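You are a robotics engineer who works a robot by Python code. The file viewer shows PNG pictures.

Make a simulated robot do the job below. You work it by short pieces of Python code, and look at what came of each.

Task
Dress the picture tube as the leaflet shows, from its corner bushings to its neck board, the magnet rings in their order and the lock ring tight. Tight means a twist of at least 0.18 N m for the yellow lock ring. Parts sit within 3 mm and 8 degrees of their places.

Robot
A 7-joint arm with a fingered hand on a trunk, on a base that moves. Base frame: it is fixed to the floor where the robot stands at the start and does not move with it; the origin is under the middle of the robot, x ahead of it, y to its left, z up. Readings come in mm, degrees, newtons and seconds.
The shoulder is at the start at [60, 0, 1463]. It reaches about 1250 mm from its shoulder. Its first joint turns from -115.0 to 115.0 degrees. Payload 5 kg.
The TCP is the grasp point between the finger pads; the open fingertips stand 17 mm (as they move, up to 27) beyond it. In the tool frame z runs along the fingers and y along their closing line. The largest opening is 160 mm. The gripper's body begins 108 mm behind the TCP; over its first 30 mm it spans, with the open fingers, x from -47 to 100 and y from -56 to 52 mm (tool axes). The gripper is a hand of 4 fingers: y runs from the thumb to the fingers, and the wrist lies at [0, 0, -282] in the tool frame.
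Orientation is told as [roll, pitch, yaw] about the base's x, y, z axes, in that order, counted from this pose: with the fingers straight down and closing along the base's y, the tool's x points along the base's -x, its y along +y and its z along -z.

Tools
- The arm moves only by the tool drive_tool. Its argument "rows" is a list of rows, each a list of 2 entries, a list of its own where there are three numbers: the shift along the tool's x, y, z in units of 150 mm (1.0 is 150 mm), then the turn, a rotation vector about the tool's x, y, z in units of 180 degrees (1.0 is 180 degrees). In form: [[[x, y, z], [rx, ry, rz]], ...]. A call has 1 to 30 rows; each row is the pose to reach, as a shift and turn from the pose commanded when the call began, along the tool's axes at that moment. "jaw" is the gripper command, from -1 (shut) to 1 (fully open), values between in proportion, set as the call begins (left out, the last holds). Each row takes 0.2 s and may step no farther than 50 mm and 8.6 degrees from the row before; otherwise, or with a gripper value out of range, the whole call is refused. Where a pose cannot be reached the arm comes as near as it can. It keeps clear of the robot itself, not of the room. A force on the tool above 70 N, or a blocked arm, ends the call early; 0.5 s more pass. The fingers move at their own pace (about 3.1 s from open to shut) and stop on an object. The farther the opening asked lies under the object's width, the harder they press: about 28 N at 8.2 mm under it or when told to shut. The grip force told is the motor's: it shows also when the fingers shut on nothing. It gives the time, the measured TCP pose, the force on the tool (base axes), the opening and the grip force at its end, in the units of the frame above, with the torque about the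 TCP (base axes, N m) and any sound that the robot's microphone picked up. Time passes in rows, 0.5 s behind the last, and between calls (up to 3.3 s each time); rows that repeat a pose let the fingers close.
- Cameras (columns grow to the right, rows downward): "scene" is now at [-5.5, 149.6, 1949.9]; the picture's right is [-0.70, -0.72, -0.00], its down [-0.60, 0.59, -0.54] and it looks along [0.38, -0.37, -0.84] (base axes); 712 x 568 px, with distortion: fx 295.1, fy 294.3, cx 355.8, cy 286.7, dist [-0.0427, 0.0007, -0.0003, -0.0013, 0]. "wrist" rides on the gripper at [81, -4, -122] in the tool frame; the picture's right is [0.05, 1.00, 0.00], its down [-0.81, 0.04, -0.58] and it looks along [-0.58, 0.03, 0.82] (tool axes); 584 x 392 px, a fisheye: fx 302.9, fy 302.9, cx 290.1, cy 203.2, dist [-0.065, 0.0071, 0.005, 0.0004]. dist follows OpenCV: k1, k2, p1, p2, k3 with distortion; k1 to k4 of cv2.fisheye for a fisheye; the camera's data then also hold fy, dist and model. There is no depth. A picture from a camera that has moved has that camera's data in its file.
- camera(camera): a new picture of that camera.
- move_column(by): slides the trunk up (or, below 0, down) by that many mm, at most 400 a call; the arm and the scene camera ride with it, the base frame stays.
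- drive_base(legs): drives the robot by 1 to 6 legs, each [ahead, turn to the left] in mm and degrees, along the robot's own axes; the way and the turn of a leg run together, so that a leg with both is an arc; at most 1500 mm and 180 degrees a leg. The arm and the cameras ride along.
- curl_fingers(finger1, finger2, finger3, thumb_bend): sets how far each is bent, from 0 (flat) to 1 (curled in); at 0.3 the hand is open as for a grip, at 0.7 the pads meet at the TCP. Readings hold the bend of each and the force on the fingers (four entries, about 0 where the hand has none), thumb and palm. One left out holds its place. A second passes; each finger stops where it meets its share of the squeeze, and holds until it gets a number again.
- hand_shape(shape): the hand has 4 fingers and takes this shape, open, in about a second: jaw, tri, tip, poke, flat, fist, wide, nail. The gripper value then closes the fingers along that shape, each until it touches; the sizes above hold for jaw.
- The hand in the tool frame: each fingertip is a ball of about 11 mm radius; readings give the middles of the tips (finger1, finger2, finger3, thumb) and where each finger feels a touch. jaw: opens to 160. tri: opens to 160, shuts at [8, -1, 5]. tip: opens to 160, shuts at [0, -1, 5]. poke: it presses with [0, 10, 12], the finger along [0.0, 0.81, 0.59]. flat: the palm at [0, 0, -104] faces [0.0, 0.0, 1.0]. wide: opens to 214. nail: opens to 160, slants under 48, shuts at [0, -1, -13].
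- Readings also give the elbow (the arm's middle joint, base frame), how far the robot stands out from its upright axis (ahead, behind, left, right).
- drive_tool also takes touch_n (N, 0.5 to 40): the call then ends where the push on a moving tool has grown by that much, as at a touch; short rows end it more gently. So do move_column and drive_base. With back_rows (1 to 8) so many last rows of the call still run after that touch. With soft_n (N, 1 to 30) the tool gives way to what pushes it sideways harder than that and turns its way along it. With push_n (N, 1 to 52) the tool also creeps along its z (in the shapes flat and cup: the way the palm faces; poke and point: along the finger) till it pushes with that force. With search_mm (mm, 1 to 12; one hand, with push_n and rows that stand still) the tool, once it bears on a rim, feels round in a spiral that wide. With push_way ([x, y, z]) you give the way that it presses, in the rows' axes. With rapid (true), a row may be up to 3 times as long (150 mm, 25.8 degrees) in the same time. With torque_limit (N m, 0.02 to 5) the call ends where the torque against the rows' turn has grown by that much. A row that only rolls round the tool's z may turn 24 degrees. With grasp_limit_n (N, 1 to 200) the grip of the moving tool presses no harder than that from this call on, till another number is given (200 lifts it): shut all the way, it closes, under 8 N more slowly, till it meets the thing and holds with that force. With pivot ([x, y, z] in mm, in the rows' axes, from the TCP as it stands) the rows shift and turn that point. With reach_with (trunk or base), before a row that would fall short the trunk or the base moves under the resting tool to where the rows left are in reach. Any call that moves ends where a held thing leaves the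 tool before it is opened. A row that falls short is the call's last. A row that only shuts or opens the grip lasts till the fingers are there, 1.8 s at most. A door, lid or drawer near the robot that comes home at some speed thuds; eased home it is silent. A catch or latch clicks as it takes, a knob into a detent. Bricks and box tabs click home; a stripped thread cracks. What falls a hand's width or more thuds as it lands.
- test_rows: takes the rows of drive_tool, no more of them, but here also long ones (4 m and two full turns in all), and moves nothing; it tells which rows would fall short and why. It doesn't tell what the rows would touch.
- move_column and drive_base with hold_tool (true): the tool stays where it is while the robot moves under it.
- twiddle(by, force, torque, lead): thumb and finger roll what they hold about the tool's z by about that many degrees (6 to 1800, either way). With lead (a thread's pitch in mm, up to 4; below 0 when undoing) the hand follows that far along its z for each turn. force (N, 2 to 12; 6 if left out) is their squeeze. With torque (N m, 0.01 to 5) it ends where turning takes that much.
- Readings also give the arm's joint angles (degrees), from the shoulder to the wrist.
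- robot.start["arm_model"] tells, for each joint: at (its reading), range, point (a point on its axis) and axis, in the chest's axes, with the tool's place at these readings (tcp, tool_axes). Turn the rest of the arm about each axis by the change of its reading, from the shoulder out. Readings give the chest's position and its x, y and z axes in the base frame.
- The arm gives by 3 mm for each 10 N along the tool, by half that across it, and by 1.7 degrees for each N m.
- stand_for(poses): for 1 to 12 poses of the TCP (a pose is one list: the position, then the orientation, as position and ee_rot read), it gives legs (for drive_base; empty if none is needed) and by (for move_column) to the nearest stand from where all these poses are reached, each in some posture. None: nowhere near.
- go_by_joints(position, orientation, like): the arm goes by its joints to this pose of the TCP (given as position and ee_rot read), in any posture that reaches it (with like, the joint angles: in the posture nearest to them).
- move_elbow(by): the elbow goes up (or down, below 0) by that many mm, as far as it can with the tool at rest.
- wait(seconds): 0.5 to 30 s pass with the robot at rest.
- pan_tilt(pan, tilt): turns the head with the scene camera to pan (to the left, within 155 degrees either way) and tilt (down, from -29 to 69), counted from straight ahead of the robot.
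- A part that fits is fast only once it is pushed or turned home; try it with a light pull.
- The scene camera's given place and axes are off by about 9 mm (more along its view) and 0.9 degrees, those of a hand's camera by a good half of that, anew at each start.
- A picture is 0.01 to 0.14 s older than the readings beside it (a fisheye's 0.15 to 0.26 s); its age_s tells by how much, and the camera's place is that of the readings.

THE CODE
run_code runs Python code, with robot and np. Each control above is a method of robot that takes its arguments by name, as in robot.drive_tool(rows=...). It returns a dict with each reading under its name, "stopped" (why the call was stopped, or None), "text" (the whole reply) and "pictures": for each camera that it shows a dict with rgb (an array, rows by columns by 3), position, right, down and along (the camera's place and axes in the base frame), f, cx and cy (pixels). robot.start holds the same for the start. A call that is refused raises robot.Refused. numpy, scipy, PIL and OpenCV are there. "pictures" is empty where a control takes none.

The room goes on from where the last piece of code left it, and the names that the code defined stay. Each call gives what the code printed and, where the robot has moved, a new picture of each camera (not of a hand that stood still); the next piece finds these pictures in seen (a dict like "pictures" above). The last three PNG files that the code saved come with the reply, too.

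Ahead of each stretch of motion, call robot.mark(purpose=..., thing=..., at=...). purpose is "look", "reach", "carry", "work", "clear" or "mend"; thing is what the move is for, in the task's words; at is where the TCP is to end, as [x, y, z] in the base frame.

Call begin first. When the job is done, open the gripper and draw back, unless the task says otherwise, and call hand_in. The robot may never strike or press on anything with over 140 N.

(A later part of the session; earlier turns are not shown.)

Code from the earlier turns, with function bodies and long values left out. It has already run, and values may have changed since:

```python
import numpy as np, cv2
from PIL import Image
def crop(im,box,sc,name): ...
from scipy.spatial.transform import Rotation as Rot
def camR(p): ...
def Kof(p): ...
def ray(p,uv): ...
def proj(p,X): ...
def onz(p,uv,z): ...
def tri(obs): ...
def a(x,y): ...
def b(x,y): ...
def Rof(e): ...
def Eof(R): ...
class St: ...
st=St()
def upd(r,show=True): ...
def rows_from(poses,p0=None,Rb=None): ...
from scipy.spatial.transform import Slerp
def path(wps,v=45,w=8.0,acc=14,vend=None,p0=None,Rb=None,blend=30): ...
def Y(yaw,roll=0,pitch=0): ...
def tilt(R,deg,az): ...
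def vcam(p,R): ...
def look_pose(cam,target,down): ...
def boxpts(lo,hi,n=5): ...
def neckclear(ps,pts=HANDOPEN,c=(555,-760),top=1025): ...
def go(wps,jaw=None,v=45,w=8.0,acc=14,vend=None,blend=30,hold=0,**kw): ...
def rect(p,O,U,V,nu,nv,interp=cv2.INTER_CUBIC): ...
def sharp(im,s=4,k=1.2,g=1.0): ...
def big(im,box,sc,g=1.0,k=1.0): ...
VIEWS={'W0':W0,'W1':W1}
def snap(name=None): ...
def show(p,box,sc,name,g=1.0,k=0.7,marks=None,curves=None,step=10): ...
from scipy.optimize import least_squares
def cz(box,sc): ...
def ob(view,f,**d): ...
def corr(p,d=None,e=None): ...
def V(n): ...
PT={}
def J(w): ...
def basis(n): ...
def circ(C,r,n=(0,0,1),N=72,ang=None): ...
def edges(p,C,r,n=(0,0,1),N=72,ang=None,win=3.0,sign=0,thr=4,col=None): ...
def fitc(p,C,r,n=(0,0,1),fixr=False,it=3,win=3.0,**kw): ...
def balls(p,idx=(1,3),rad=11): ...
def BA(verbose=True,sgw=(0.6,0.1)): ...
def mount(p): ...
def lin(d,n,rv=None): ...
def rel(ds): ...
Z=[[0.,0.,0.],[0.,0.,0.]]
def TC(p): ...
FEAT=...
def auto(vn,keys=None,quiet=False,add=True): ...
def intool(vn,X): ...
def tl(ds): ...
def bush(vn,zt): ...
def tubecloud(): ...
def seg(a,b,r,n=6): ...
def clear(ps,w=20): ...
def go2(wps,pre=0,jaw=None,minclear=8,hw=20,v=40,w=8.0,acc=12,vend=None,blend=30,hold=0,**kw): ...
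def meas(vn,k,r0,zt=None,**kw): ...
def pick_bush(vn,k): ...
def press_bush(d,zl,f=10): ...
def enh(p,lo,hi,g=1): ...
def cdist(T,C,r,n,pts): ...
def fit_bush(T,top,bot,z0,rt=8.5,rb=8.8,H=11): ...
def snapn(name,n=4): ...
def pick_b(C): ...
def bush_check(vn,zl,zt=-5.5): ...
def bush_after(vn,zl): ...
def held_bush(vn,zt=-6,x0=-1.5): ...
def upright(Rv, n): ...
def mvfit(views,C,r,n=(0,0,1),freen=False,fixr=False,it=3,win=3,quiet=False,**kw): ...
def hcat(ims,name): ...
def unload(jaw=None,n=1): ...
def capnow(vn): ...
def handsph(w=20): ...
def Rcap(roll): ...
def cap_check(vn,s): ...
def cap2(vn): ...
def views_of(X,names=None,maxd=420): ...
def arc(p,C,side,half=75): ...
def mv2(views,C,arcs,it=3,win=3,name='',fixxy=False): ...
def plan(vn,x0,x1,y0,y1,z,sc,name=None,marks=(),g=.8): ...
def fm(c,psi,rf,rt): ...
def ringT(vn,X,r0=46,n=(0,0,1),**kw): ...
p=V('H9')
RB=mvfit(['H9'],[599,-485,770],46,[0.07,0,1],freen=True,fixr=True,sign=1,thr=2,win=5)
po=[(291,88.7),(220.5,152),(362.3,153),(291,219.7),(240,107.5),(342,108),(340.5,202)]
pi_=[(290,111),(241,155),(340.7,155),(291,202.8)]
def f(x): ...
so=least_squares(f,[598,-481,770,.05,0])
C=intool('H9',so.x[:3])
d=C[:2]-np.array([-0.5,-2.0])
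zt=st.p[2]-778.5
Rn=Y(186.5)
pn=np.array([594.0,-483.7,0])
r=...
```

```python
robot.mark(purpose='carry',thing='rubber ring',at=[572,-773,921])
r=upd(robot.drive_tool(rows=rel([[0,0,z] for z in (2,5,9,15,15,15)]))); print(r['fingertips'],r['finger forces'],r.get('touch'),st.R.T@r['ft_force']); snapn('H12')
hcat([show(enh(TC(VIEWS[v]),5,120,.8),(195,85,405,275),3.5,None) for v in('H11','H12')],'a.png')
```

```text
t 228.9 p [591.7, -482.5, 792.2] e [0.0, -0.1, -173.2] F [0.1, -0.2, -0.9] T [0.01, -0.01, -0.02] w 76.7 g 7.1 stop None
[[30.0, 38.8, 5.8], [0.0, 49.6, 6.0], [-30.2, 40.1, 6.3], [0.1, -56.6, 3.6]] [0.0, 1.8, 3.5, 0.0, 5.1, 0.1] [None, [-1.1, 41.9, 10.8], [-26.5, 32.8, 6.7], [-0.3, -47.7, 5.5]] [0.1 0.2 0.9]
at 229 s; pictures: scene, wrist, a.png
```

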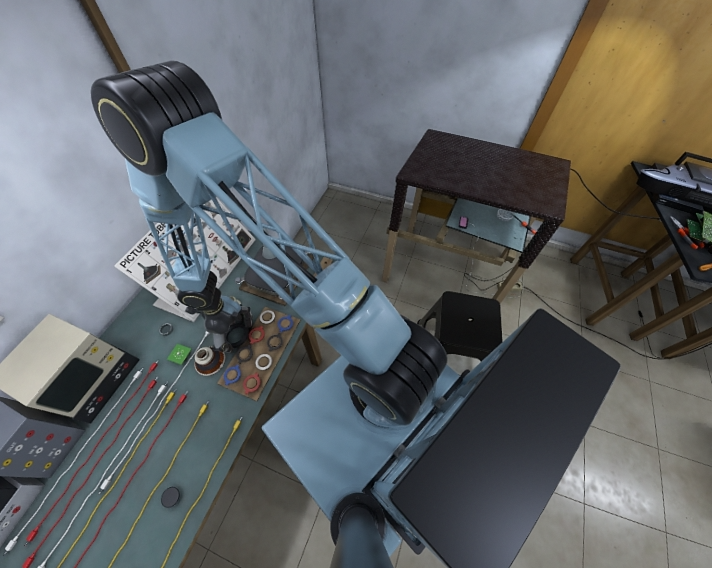

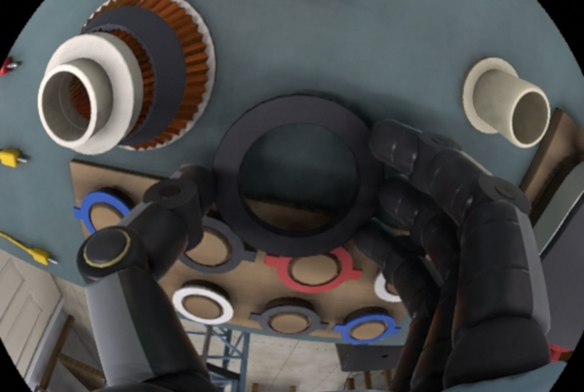

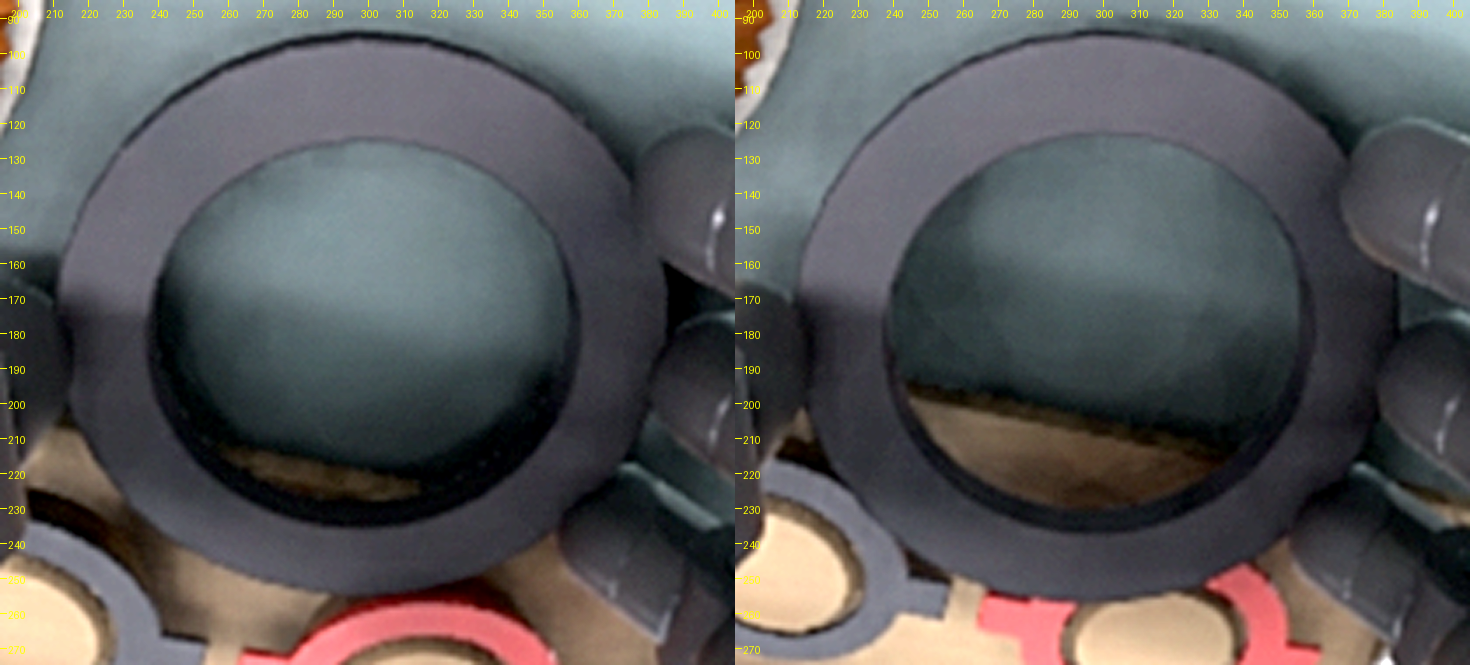

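```python
r=upd(robot.wait(seconds=1.5)); print(r['fingertips'],r['finger forces'],r.get('touch')); snapn('H13')
def ring_in_hand(vn,C0,n0,r0=31.7,**kw):
    T=TC(VIEWS[vn]); C=np.array(C0,float); n=np.array(n0,float)
    for k in range(3):
        Ei=edges(T,C,r0,n,ang=(-75,75),sign=-1,thr=1.5,win=4,N=40); Eb=edges(T,C,r0,n,ang=(125,235),sign=1,thr=1.5,win=4,N=40); Eo=edges(T,C,46,n,ang=(130,215),sign=1,thr=3,win=4,N=40)
        def f(x):
            nn=np.array([x[3],x[4],1]); return np.r_[cdist(T,x[:3],r0,nn,np.vstack([Ei,Eb])),cdist(T,x[:3],46,nn,Eo),(x[2]-C0[2])*.3]
        x=least_squares(f,np.r_[C,n[:2]/n[2]],loss='cauchy',f_scale=.5).x; C=x[:3]; n=np.array([x[3],x[4],1])
    print(vn,C,n.round(3).tolist()); return T,C,n
ims=[]
for v in('H12','H13'):
    T,C,n=ring_in_hand(v,[0,-2.5,8],[-.15,-.04,1]); ims.append(show(enh(T,5,120,.8),(195,85,405,275),3.5,None,curves=[proj(T,circ(C,31.7,n)),proj(T,circ(C,46,n))]))
hcat(ims,'a.png')
```

```text
t 230.4 p [591.6, -482.3, 792.3] e [0.0, 0.0, -173.2] F [0.2, 0.9, 0.2] T [-0.01, 0.0, -0.01] w 72.6 g 7.4 stop None
[[30.1, 35.4, 6.4], [0.7, 47.3, 5.9], [-29.5, 40.8, 6.9], [0.2, -55.5, 3.7]] [0.0, 1.0, 5.0, 0.0, 5.6, 0.0] [None, [-2.0, 43.5, 14.7], [-25.6, 34.0, 7.6], [-1.1, -45.1, 7.9]]
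H12 [ 0.7 -2.7  9.7] [-0.135, -0.037, 1.0]
H13 [ 1.2 -1.3 13.1] [-0.233, -0.065, 1.0]
at 230 s; pictures: scene, wrist, a.png
```

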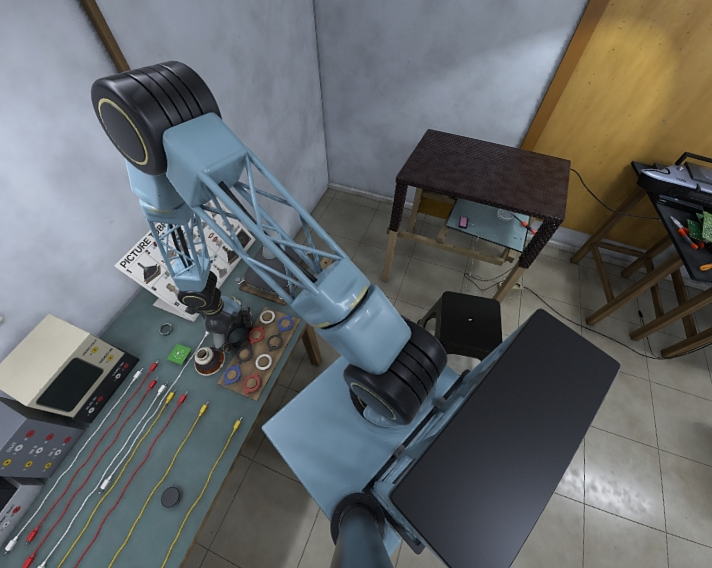

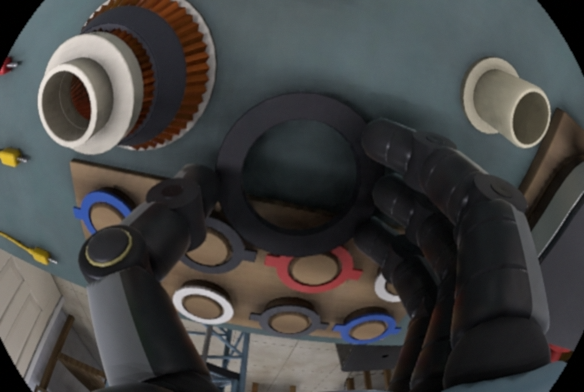

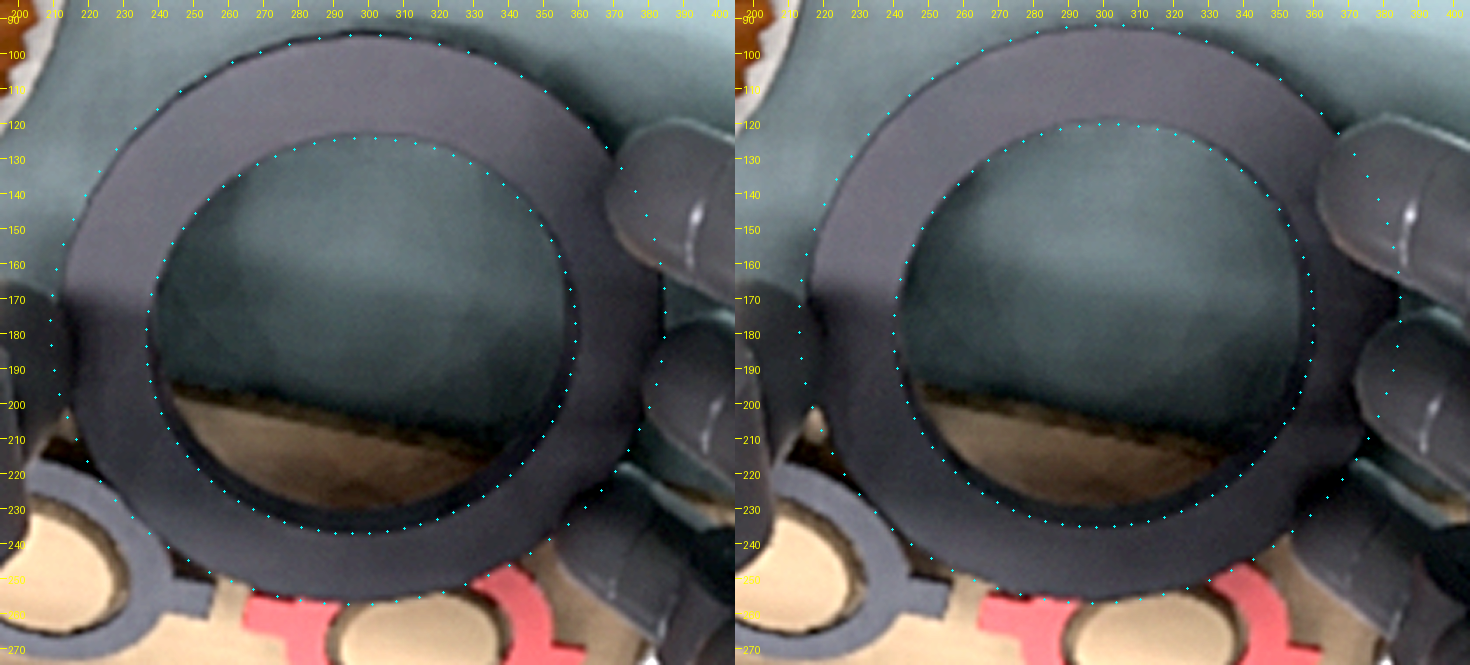

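```python
robot.mark(purpose='mend',thing='rubber ring',at=[595,-483,781])
r=upd(robot.drive_tool(rows=rel([[2,0,-z] for z in (3,6,8,9.5,11)]),touch_n=3)); print(r['finger forces'],r.get('touch'))
r=upd(robot.drive_tool(rows=[Z]*2,jaw=J(104)))
Rp2=Y(177)@Rot.from_rotvec(np.radians([-5,0,0])).as_matrix()
r=go2([(st.p+[0,0,30],st.R),([594,-505,850],Y(182))],v=25,acc=10,hw=100,minclear=1,blend=15); snapn('H14')
r=upd(robot.hand_shape(shape='nail'))
auto('H14',['r1','bl2','holder','w1','r2','w2','bl1'],quiet=True); BA(False)
p=V('H14'); uv=proj(p,[595,-482,769]); show(enh(p,5,130,.8),(uv[0]-75,uv[1]-70,uv[0]+75,uv[1]+70),6,'a.png',curves=[proj(p,circ([594,-482,769],31.7,[.06,0,1]))])
```

```text
t 231.7 p [594.2, -483.4, 787.8] e [0.0, -0.1, -173.2] F [0.1, -2.3, 2.6] T [0.0, 0.03, 0.0] w 58.9 g 7.0 stop stopped in row 4: the force on the tool changed by as much as was asked; the commanded pose now lies on the row's line, as far along as the tool got
[0.0, 0.7, 2.8, 0.0, 1.3, 0.0] [None, [6.2, 41.6, 18.1], [-26.7, 31.6, 16.0], [-1.3, -46.3, 15.5]]
t 233.6 p [594.3, -483.3, 787.6] e [0.0, -0.1, -173.2] F [0.6, 0.1, -0.1] T [0.0, 0.0, -0.03] w 103.0 g 0.1 stop None
rows 5 clear (np.float64(40.8), 2, [-30.0, 123.0, -13.0, 12.0])
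t 234.9 p [594.3, -505.4, 851.5] e [0.3, 0.2, -178.2] F [0.8, -0.1, 0.1] T [-0.02, 0.01, 0.0] w 104.1 g 0.0 stop None
   j [-4.3, 41.9, 13.8, 121.4, -29.1, 19.4, 100.6] ff [0.0, 0.0, 0.0, 0.0, 0.1, 0.1] []
t 235.8 p [594.2, -505.5, 851.2] e [0.3, 0.1, -178.2] F [0.5, 0.2, -0.1] T [0.0, -0.02, -0.01] w 158.3 g 0.0 stop None
at 236 s; pictures: scene, wrist, a.png
```

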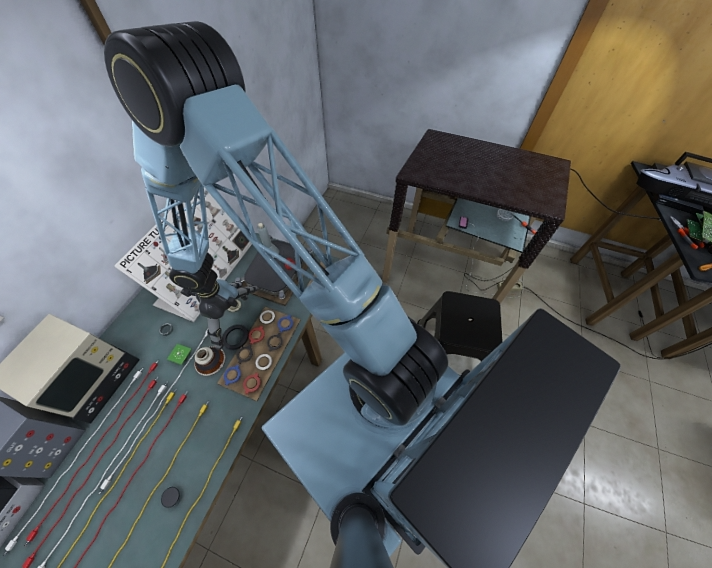

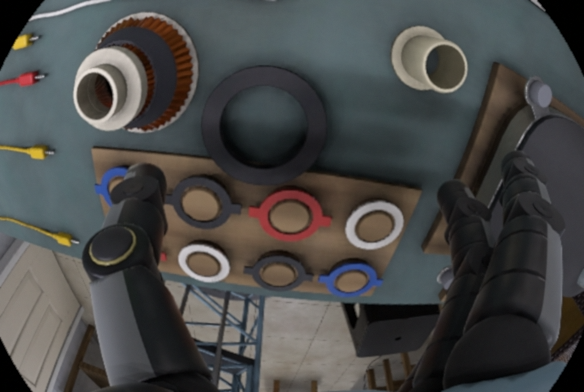

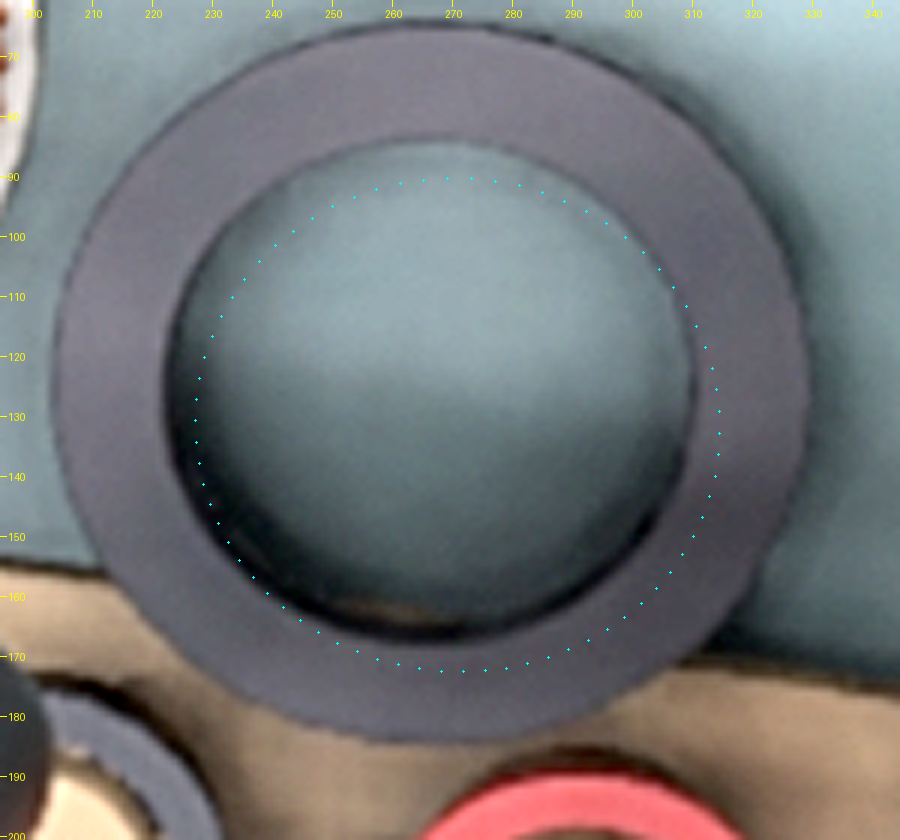

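```python
RC=onz(p,(266,125.5),769.3)[:2]; print(RC)
pin=np.r_[RC+39*np.array([np.cos(np.radians(267)),np.sin(np.radians(267))])-Rp2[:2,1]*(-2),763.5]; print(pin)
r=upd(robot.drive_tool(rows=rows_from(path([(pin+[0,0,65],Rp2)],v=3,w=1,acc=3,vend=3)),jaw=J(26)))
r=go2([(pin+[0,0,16],Rp2)],v=12,acc=8,hw=26,minclear=2); snapn('H15'); auto('H15',['r1','bl2','holder','w1'],quiet=True); BA(False)
X=intool('H15',np.r_[RC,769.3]); T=TC(VIEWS['H15']); nz=st.R.T@[0.06,0.0,1.]; o=fitc(T,X,46,-nz,sign=1,thr=2,win=3,ang=(-60,80),fixr=True); print(X,o[:3],r['fingertips'])
show(enh(T,5,130,.8),(130,80,380,260),4,'a.png',curves=[proj(T,circ(X,31.7,nz)),proj(T,circ(X,46,nz))])
```

```text
[ 599.7 -478.6]
[ 597.5 -519.5  763.5]
t 238.1 p [597.6, -518.1, 828.9] e [4.5, 0.3, 177.1] F [0.3, -0.6, 0.4] T [0.03, -0.02, -0.01] w 43.4 g 0.1 stop None
rows 6 clear (np.float64(12.6), 5, [-30.0, 123.0, -13.0, 12.0])
t 239.8 p [597.8, -518.9, 777.7] e [5.2, -0.1, 176.9] F [0.5, 0.3, -0.3] T [-0.02, -0.04, -0.02] w 26.4 g 0.1 stop None
   j [-14.9, 49.7, 2.6, 118.4, -32.6, 13.2, 111.5] ff [0.1, 0.0, 0.0, 0.0, 0.0, 0.0] []
[ -0.4 -41.3   6.4] (array([ -0.7, -40.9,   6.4]), 46, np.float64(0.15244026133871813)) [[30.0, 121.3, -11.9], [0.6, 23.2, -12.4], [-29.5, 124.0, -15.4], [0.3, -26.2, -13.1]]
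at 240 s; pictures: scene, wrist, a.png
```

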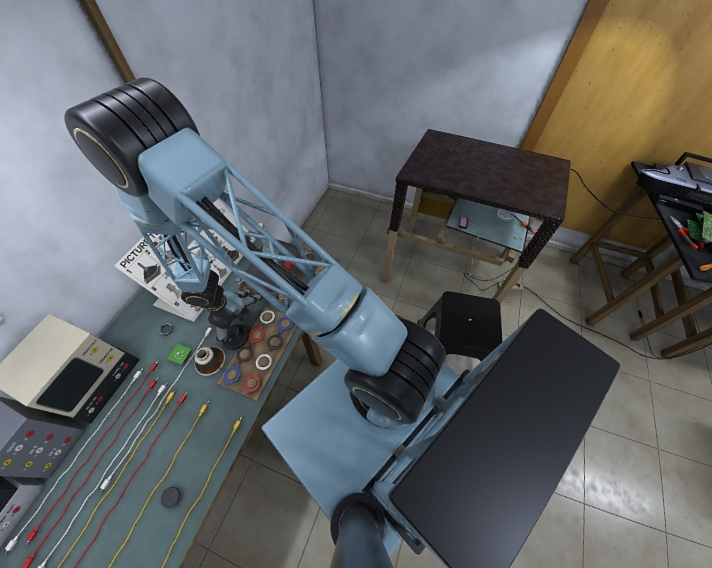

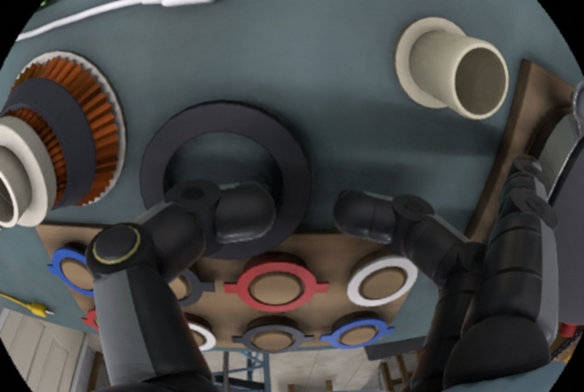

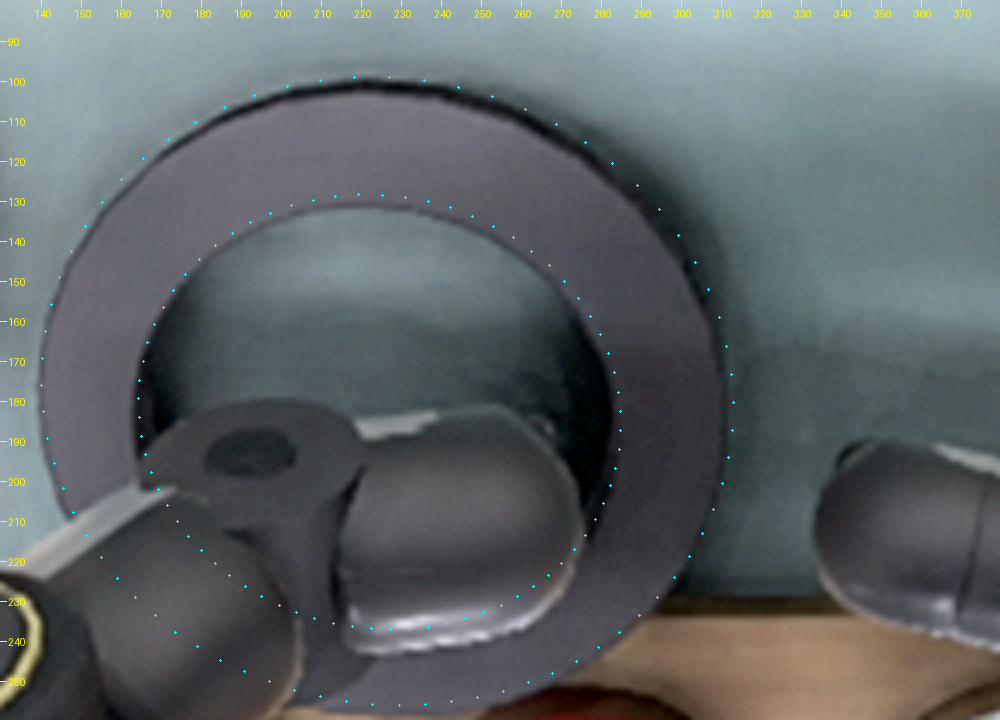

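```python
o=st.R@np.array([-1,-0.5,0])
r=upd(robot.drive_tool(rows=rel([o+[0,0,-z] for z in (7,12,15.3)])))
r=upd(robot.drive_tool(rows=[Z]*5,jaw=-1,grasp_limit_n=10)); print(r['fingertips'],r['finger forces'],r.get('touch'))
assert min(r['finger forces'][1],r['finger forces'][4])>3
robot.mark(purpose='carry',thing='rubber ring',at=[370,-850,773])
r=upd(robot.drive_tool(rows=rel([[0,0,z] for z in (4,9,16,24)]))); print(r['fingertips'],r['finger forces'],r.get('touch')); snapn('H16')
T,C,n=ring_in_hand('H16',[-1,-41.5,-8],[-.06,-.087,1]); show(enh(T,5,130,.8),(115,85,345,285),4,'a.png',curves=[proj(T,circ(C,31.7,n)),proj(T,circ(C,46,n))])
```

```text
t 240.7 p [597.9, -519.3, 763.1] e [5.2, 0.0, 176.9] F [0.0, -0.4, 0.4] T [-0.01, -0.02, 0.0] w 26.4 g 0.0 stop None
t 243.2 p [597.8, -519.2, 763.6] e [5.2, 0.0, 176.9] F [-0.2, 0.5, 0.7] T [0.0, -0.06, -0.02] w 6.2 g 4.1 stop None
[[29.6, 103.8, 0.8], [0.4, 11.9, -11.9], [-30.0, 103.8, -0.6], [0.3, -18.0, -14.0]] [0.0, 3.8, 0.1, 0.0, 3.8, 0.0] [None, [-3.0, 4.9, -5.2], None, [-2.6, -8.7, -2.9]]
t 244.5 p [598.8, -519.2, 787.1] e [5.2, -0.2, 177.0] F [-0.3, -0.5, 0.4] T [0.01, 0.0, 0.01] w 6.0 g 4.2 stop None
[[29.6, 102.6, 0.5], [0.4, 11.9, -11.9], [-30.0, 102.8, 1.1], [-0.4, -17.3, -14.2]] [0.0, 2.7, 0.0, 0.0, 2.8, 0.0] [None, [-6.6, 3.7, -3.0], None, [-2.8, -9.2, -1.7]]
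H16 [  4.9 -41.9 -14.4] [-0.037, -0.017, 1.0]
at 244 s; pictures: scene, wrist, a.png
```

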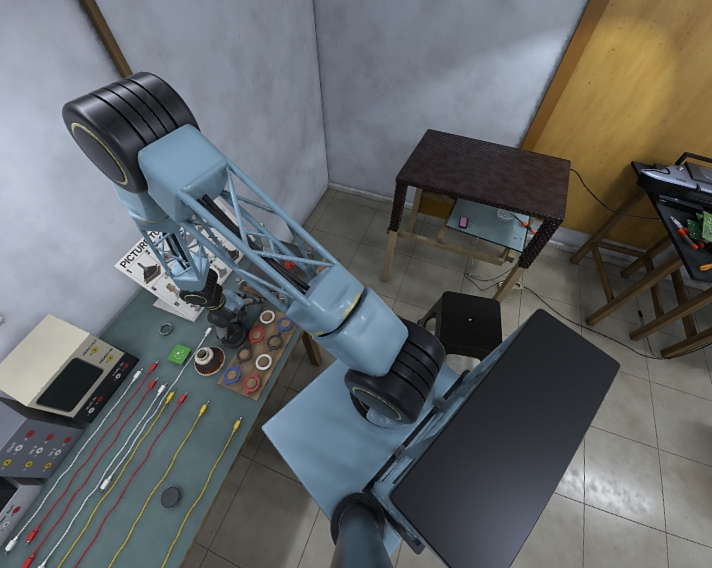

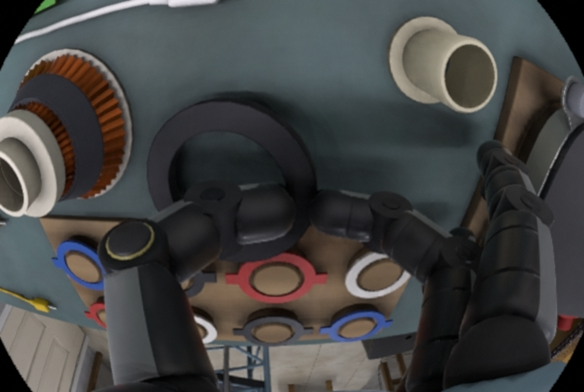

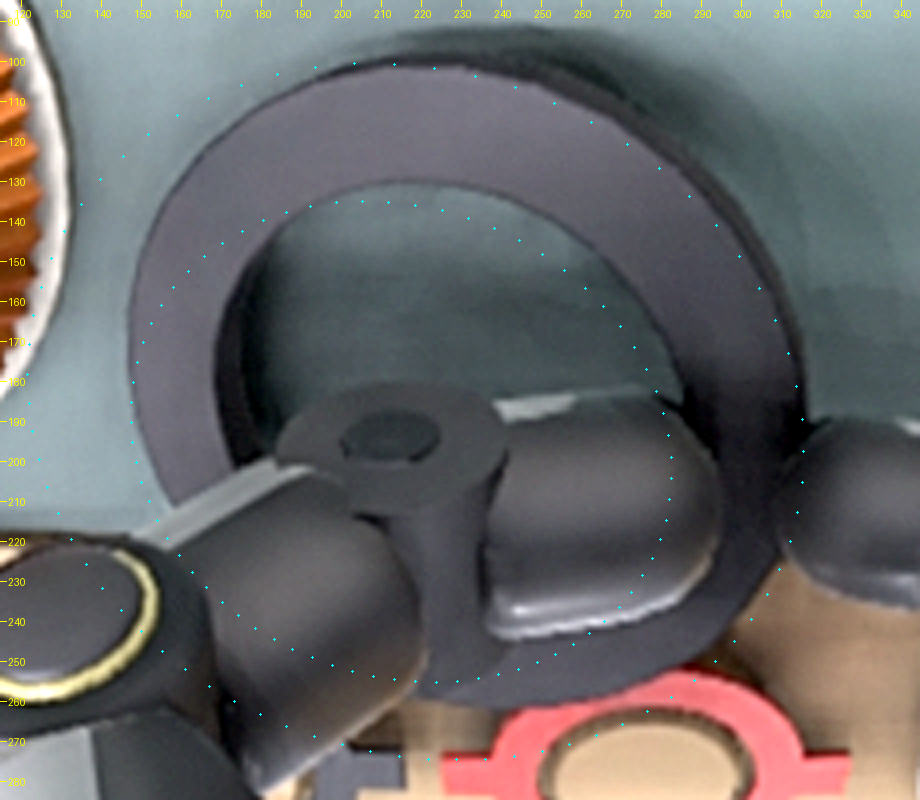

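```python
robot.mark(purpose='mend',thing='rubber ring',at=[611,-520,762])
Rl=Y(175); sl=Slerp([0,1],Rot.from_matrix([st.R,Rl]))
ps=[(np.array([604,-519.5,783]),sl(.2).as_matrix()),(np.array([611,-520,777]),sl(.4).as_matrix())]+[(np.array([613,-520,z]),sl(.5).as_matrix()) for z in (772,768,765.5,763.5)]
r=upd(robot.drive_tool(rows=rows_from(ps),touch_n=3)); print(r['finger forces'],r.get('touch'))
r=upd(robot.drive_tool(rows=[Z]*2,jaw=J(24))); snapn('H17'); auto('H17',['r1','bl2','holder','w1'],quiet=True); BA(False)
T=TC(VIEWS['H17']); nz=st.R.T@[0,0,-1.]; X=intool('H17',[615,-480,767]); o=fitc(T,X,31.7,nz,sign=-1,thr=1.5,win=8,ang=(-50,60),fixr=True); o=fitc(T,o[0],31.7,nz,sign=-1,thr=1.5,win=3,ang=(-70,70)); print(X,o[:3])
show(enh(T,5,130,.8),(115,85,365,285),4,'a.png',curves=[proj(T,circ(o[0],31.7,nz)),proj(T,circ(o[0],46,nz))])
```

```text
t 247.1 p [611.0, -522.5, 765.5] e [3.6, 0.0, 175.9] F [-0.4, -1.2, 2.4] T [-0.34, 0.01, -0.03] w 4.3 g 8.4 stop stopped in row 6: the force on the tool changed by as much as was asked; the commanded pose now lies on the row's line, as far along as the tool got
[1.6, 7.1, 1.7, 0.1, 7.0, 0.1] [[29.8, 97.2, 12.9], [-4.7, 5.0, -1.5], [-30.4, 98.1, 11.8], [-2.6, -8.8, -2.0]]
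t 248.8 p [612.1, -520.2, 764.5] e [2.7, -0.2, 176.1] F [-0.5, -0.1, -0.6] T [-0.03, 0.01, 0.05] w 23.5 g 0.0 stop None
[  0.7 -40.2  -3.7] (array([  1.8, -38.9,  -3.7]), np.float64(29.904601621632782), np.float64(0.06799711127497687))
at 249 s; pictures: scene, wrist, a.png
```

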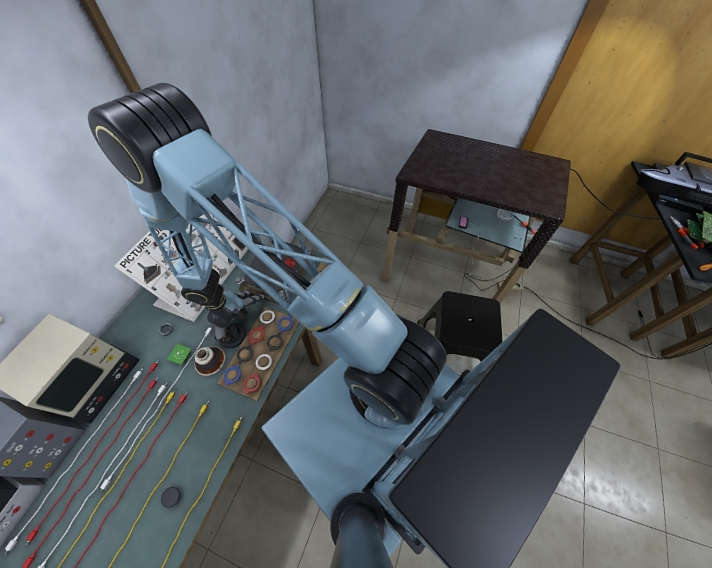

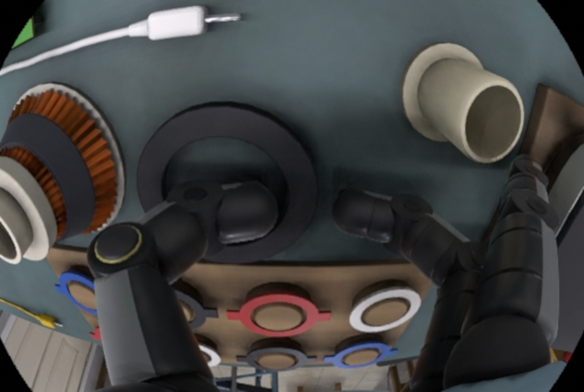

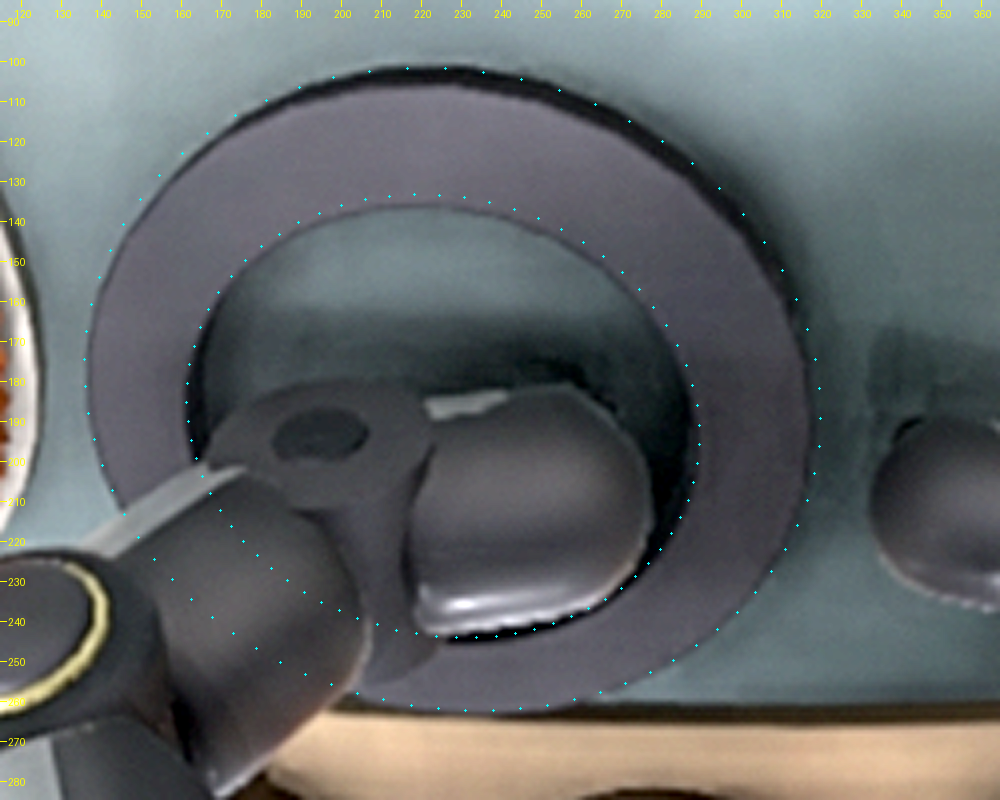

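```python
import inspect
print(st.p, Eof(st.R))
print(st.r['text'])
```

```text
[ 612.1 -520.2  764.5] [  2.7  -0.2 176.1]
time_s: 248.8
position: [612.1, -520.2, 764.5]
ee_rot: [2.7, -0.2, 176.1]
ft_force: [-0.5, -0.1, -0.6]
mean force: [-0.05, -0.27, 1.66]
torque: [-0.03, 0.01, 0.05]
grip_width: 23.5
grip_force: 0.0
shape: nail
bend: [0.03, 0.69, 0.02, 0.54]
finger forces: [0.0, 0.1, 0.0, 0.1, 0.0, 0.1]
fingertips: [[29.3, 122.9, -12.6], [-0.7, 22.9, -11.4], [-30.4, 123.3, -15.6], [-0.5, -24.5, -12.7]]
joint angles: [-11.4, 51.8, 5.6, 115.7, -30.3, 14.2, 108.5]
elbow: [467.7, -505.4, 1484.8]
joints allow a turn about the tool's z of: [150.0, -310.0]
trunk travel left (down, up): [-565.0, 425.0]
robot x, y, heading: [18.7, -341.5, -30.0]
stands out: [700.0, 310.0, 350.0, 350.0]
chest position: [15.6, -343.1, 1209.2]
chest axes: [[0.8666, -0.499, -0.0001], [0.499, 0.8666, -0.0001], [0.0002, 0.0001, 1.0]]
head pan, tilt: [-44.3, 57.6]
at 249 s; pictures: none, as the robot has not moved
```

```python
r=robot.camera(camera='scene'); ps=r['pictures']['scene']
Image.fromarray(ps['rgb']).resize((1424,1136),Image.LANCZOS).save('sc.png')
r=robot.camera(camera='wrist'); pw=r['pictures']['wrist']
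Image.fromarray(pw['rgb']).resize((1168,784),Image.LANCZOS).save('wr.png')
print(list(VIEWS.keys())); print({k:np.round(v,1).tolist() for k,v in PT.items()}); print(FEAT)
```

```text
['W0', 'W1', 'A0', 'A1', 'S0', 'S1', 'S2', 'B0', 'B1', 'B2', 'B3', 'B4', 'B5', 'B6', 'B7', 'B8', 'B9', 'B10', 'C0', 'C1', 'C2', 'C3', 'C4', 'C5', 'C6', 'C7', 'C8', 'C9', 'C10', 'C11', 'C12', 'C13', 'C14', 'C15', 'C16', 'D0', 'D1', 'D2', 'D3', 'D4', 'D5', 'D6', 'D7', 'E0', 'E1', 'E2', 'E3', 'E4', 'F0', 'F1', 'F2', 'F3', 'F4', 'F5', 'G0', 'G1', 'G2', 'G3', 'G4', 'G5', 'G6', 'G7', 'H0', 'H1', 'H2', 'H3', 'H4', 'H5', 'H6', 'H7', 'H8', 'H9', 'H10', 'H11', 'H12', 'H13', 'H14', 'H15', 'H16', 'H17']
{'w1': [520.7, -575.9, 777.2], 'bl1': [448.9, -569.8, 776.3], 'r1': [526.5, -502.3, 777.0], 'k1': [455.1, -496.7, 775.6], 'k2': [532.7, -428.9, 775.5], 'w2': [461.4, -422.4, 777.0], 'bl2': [539.4, -355.2, 777.1], 'r2': [467.3, -349.3, 776.4], 'lugNL': [491.2, -654.0, 809.3], 'lugFL': [671.9, -669.1, 810.0], 'lugNR': [472.0, -878.9, 807.7], 'b1': [415.1, -730.4, 780.5], 'b2': [411.9, -774.6, 782.1], 'b3': [407.6, -820.2, 780.8], 'b4': [403.7, -865.2, 780.7], 'anode': [498.8, -767.7, 854.1], 'holder': [665.3, -589.1, 801.1], 'rubber': [630.3, -493.6, 760.7], 'yoke': [641.3, -378.3, 824.1], 'clamp': [850.8, -434.2, 765.4], 'pin': [745.8, -367.8, 780.4], 'neck': [572.6, -774.8, 1019.2], 'trayFR': [552.7, -616.9, 763.5], 'trayNR': [408.4, -604.4, 764.8], 'trayNL': [432.6, -305.6, 764.0], 'trayFL': [577.4, -319.0, 765.0], 'captop': [450.2, -676.8, 783.5], 'lugFR': [653.5, -892.3, 811.5], 'h1': [415.6, -730.6, 770.5], 'capbase': [450.2, -676.8, 762.0], 'h2': [411.8, -775.4, 770.7], 'h3': [408.1, -820.2, 770.8], 'h4': [404.5, -864.9, 770.7], 'bNL': [491.4, -653.9, 822.5], 'rubtop': [630.9, -493.2, 767.0]}
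{'lugFR': (11.7, {'sign': -1}), 'w1': (26.2, {'sign': -1}), 'w2': (26.2, {'sign': -1}), 'h1': (5.3, {'sign': 1}), 'bl1': (26.4, {'col': [1, 0, -1]}), 'bl2': (26.4, {'col': [1, 0, -1]}), 'r1': (26.4, {'col': [-1, 1, 0]}), 'r2': (26.4, {'col': [-1, 1, 0]}), 'holder': (14.5, {'sign': 1}), 'h2': (5.3, {'sign': 1}), 'h3': (5.3, {'sign': 1}), 'h4': (5.3, {'sign': 1}), 'bNL': (8.2, {'col': [0, 0, 1]})}
at 249 s; pictures: sc.png, wr.png
```

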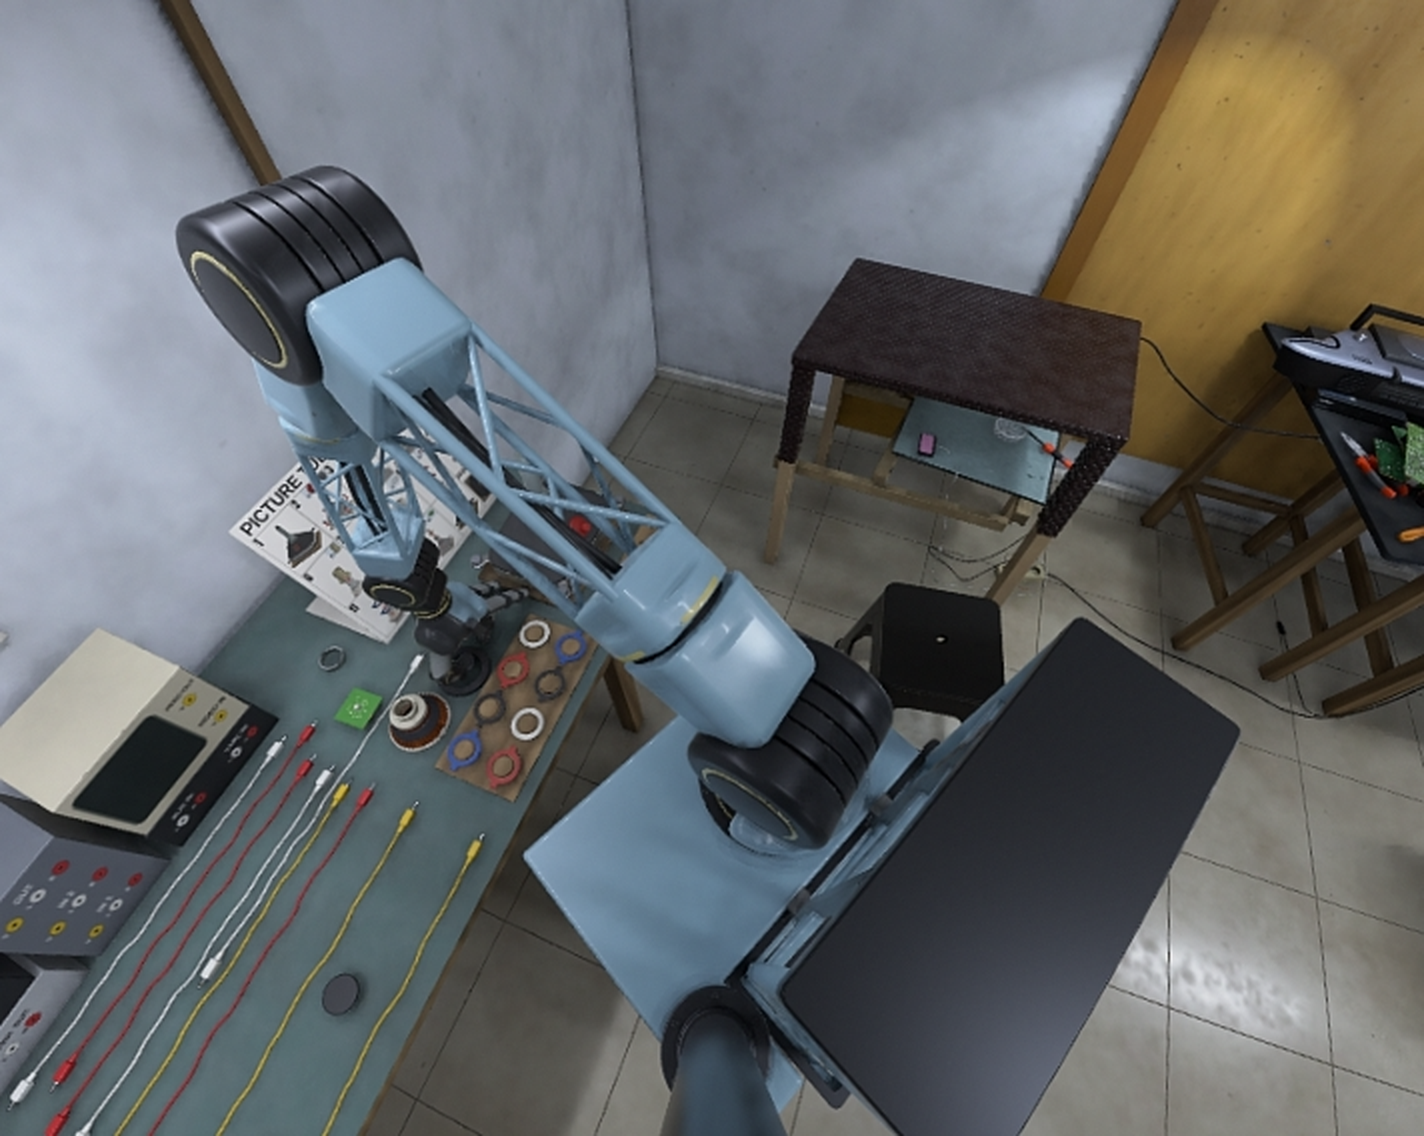

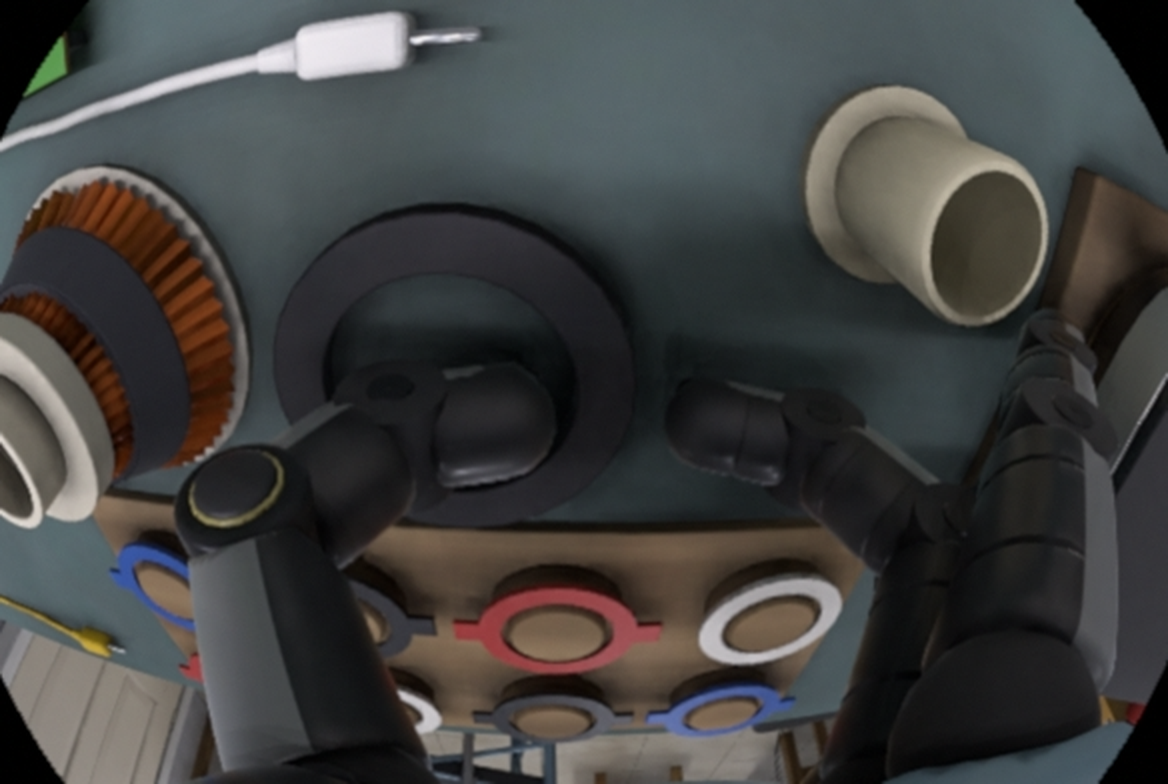

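```python
robot.mark(purpose='reach',thing='rubber ring',at=[612,-520,761.2])
tgt=(np.array([612.1,-520.0,761.2]),Y(176,1.5,0))
upd(robot.drive_tool(rows=rows_from([tgt,tgt])))
p=snapn('I0'); T=TC(p)
C,r_,e,E=fitc(T,[0,-39.5,-5.5],46,n=st.R.T@[0,0,1.],sign=1); print(C,r_,e)
C2,r2,e2,E2=fitc(T,[0,-39.5,-5.5],31.5,n=st.R.T@[0,0,1.],sign=-1); print(C2,r2,e2)
print(st.r['fingertips'],st.r['finger forces'])
show(p,(120,80,420,290),4,'a.png',g=.7,curves=[E,E2])
```

```text
t 249.7 p [611.4, -521.2, 761.4] e [1.5, 0.4, 176.2] F [0.3, 1.2, 0.1] T [-0.01, 0.0, -0.04] w 23.6 g 0.0 stop None
[ -0.2 -38.8  -5.5] 45.93054675983636 0.07560821241775528
[ -1.5 -39.1  -5.5] 32.37338447510326 0.030519253222443865
[[29.3, 122.9, -12.6], [-0.7, 22.9, -11.4], [-30.4, 123.3, -15.6], [-0.5, -24.5, -12.7]] [0.1, 0.1, 0.3, 0.0, 0.0, 0.1]
at 250 s; pictures: scene, wrist, a.png
```

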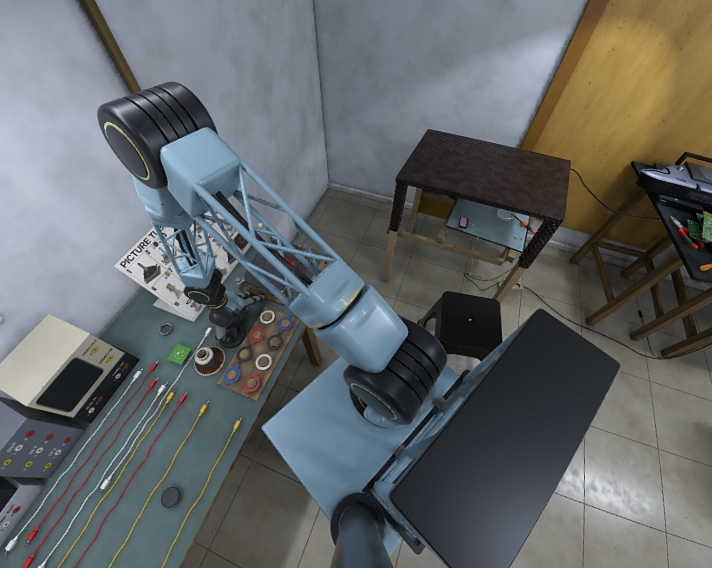

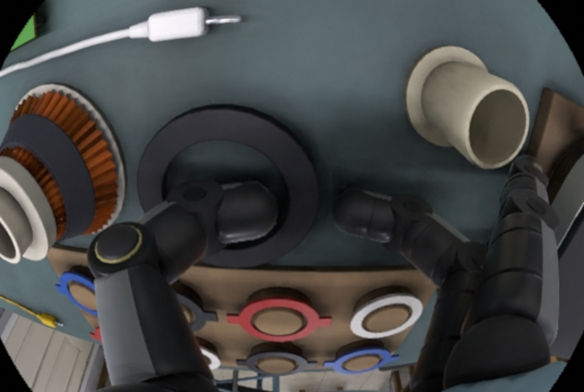

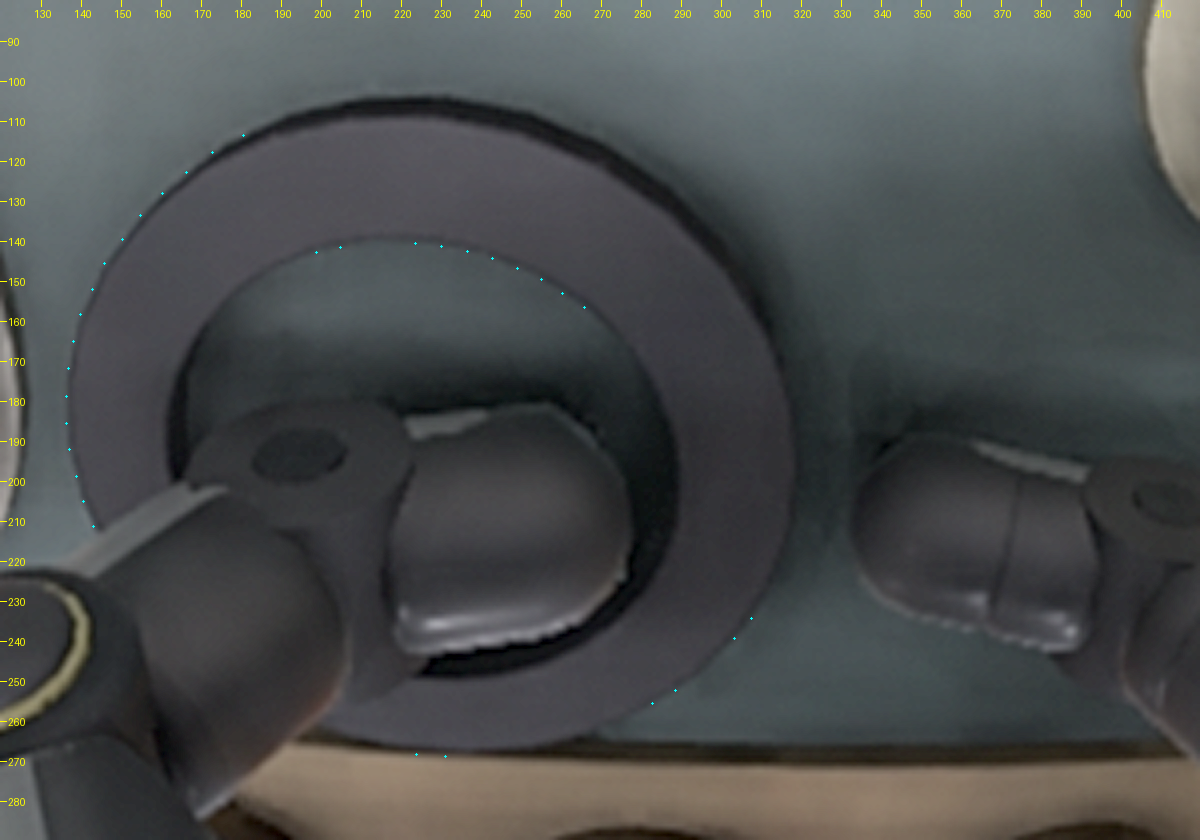

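```python
r=upd(robot.drive_tool(rows=[Z]*6,jaw=-1,grasp_limit_n=14)); print(r['fingertips'],r['finger forces'])
p=snap('I1'); show(p,(120,80,420,290),3,'a.png',g=.7)
```

```text
t 251.8 p [611.7, -520.7, 762.4] e [1.5, 0.4, 176.2] F [-0.3, -1.1, 3.1] T [-0.02, 0.0, -0.02] w 5.2 g 5.2 stop None
[[30.1, 116.1, -6.4], [0.5, 11.4, -12.0], [-29.7, 112.8, -5.8], [0.4, -18.1, -13.5]] [0.0, 5.3, 0.0, 0.0, 4.4, 0.1]
at 252 s; pictures: scene, wrist, a.png
```

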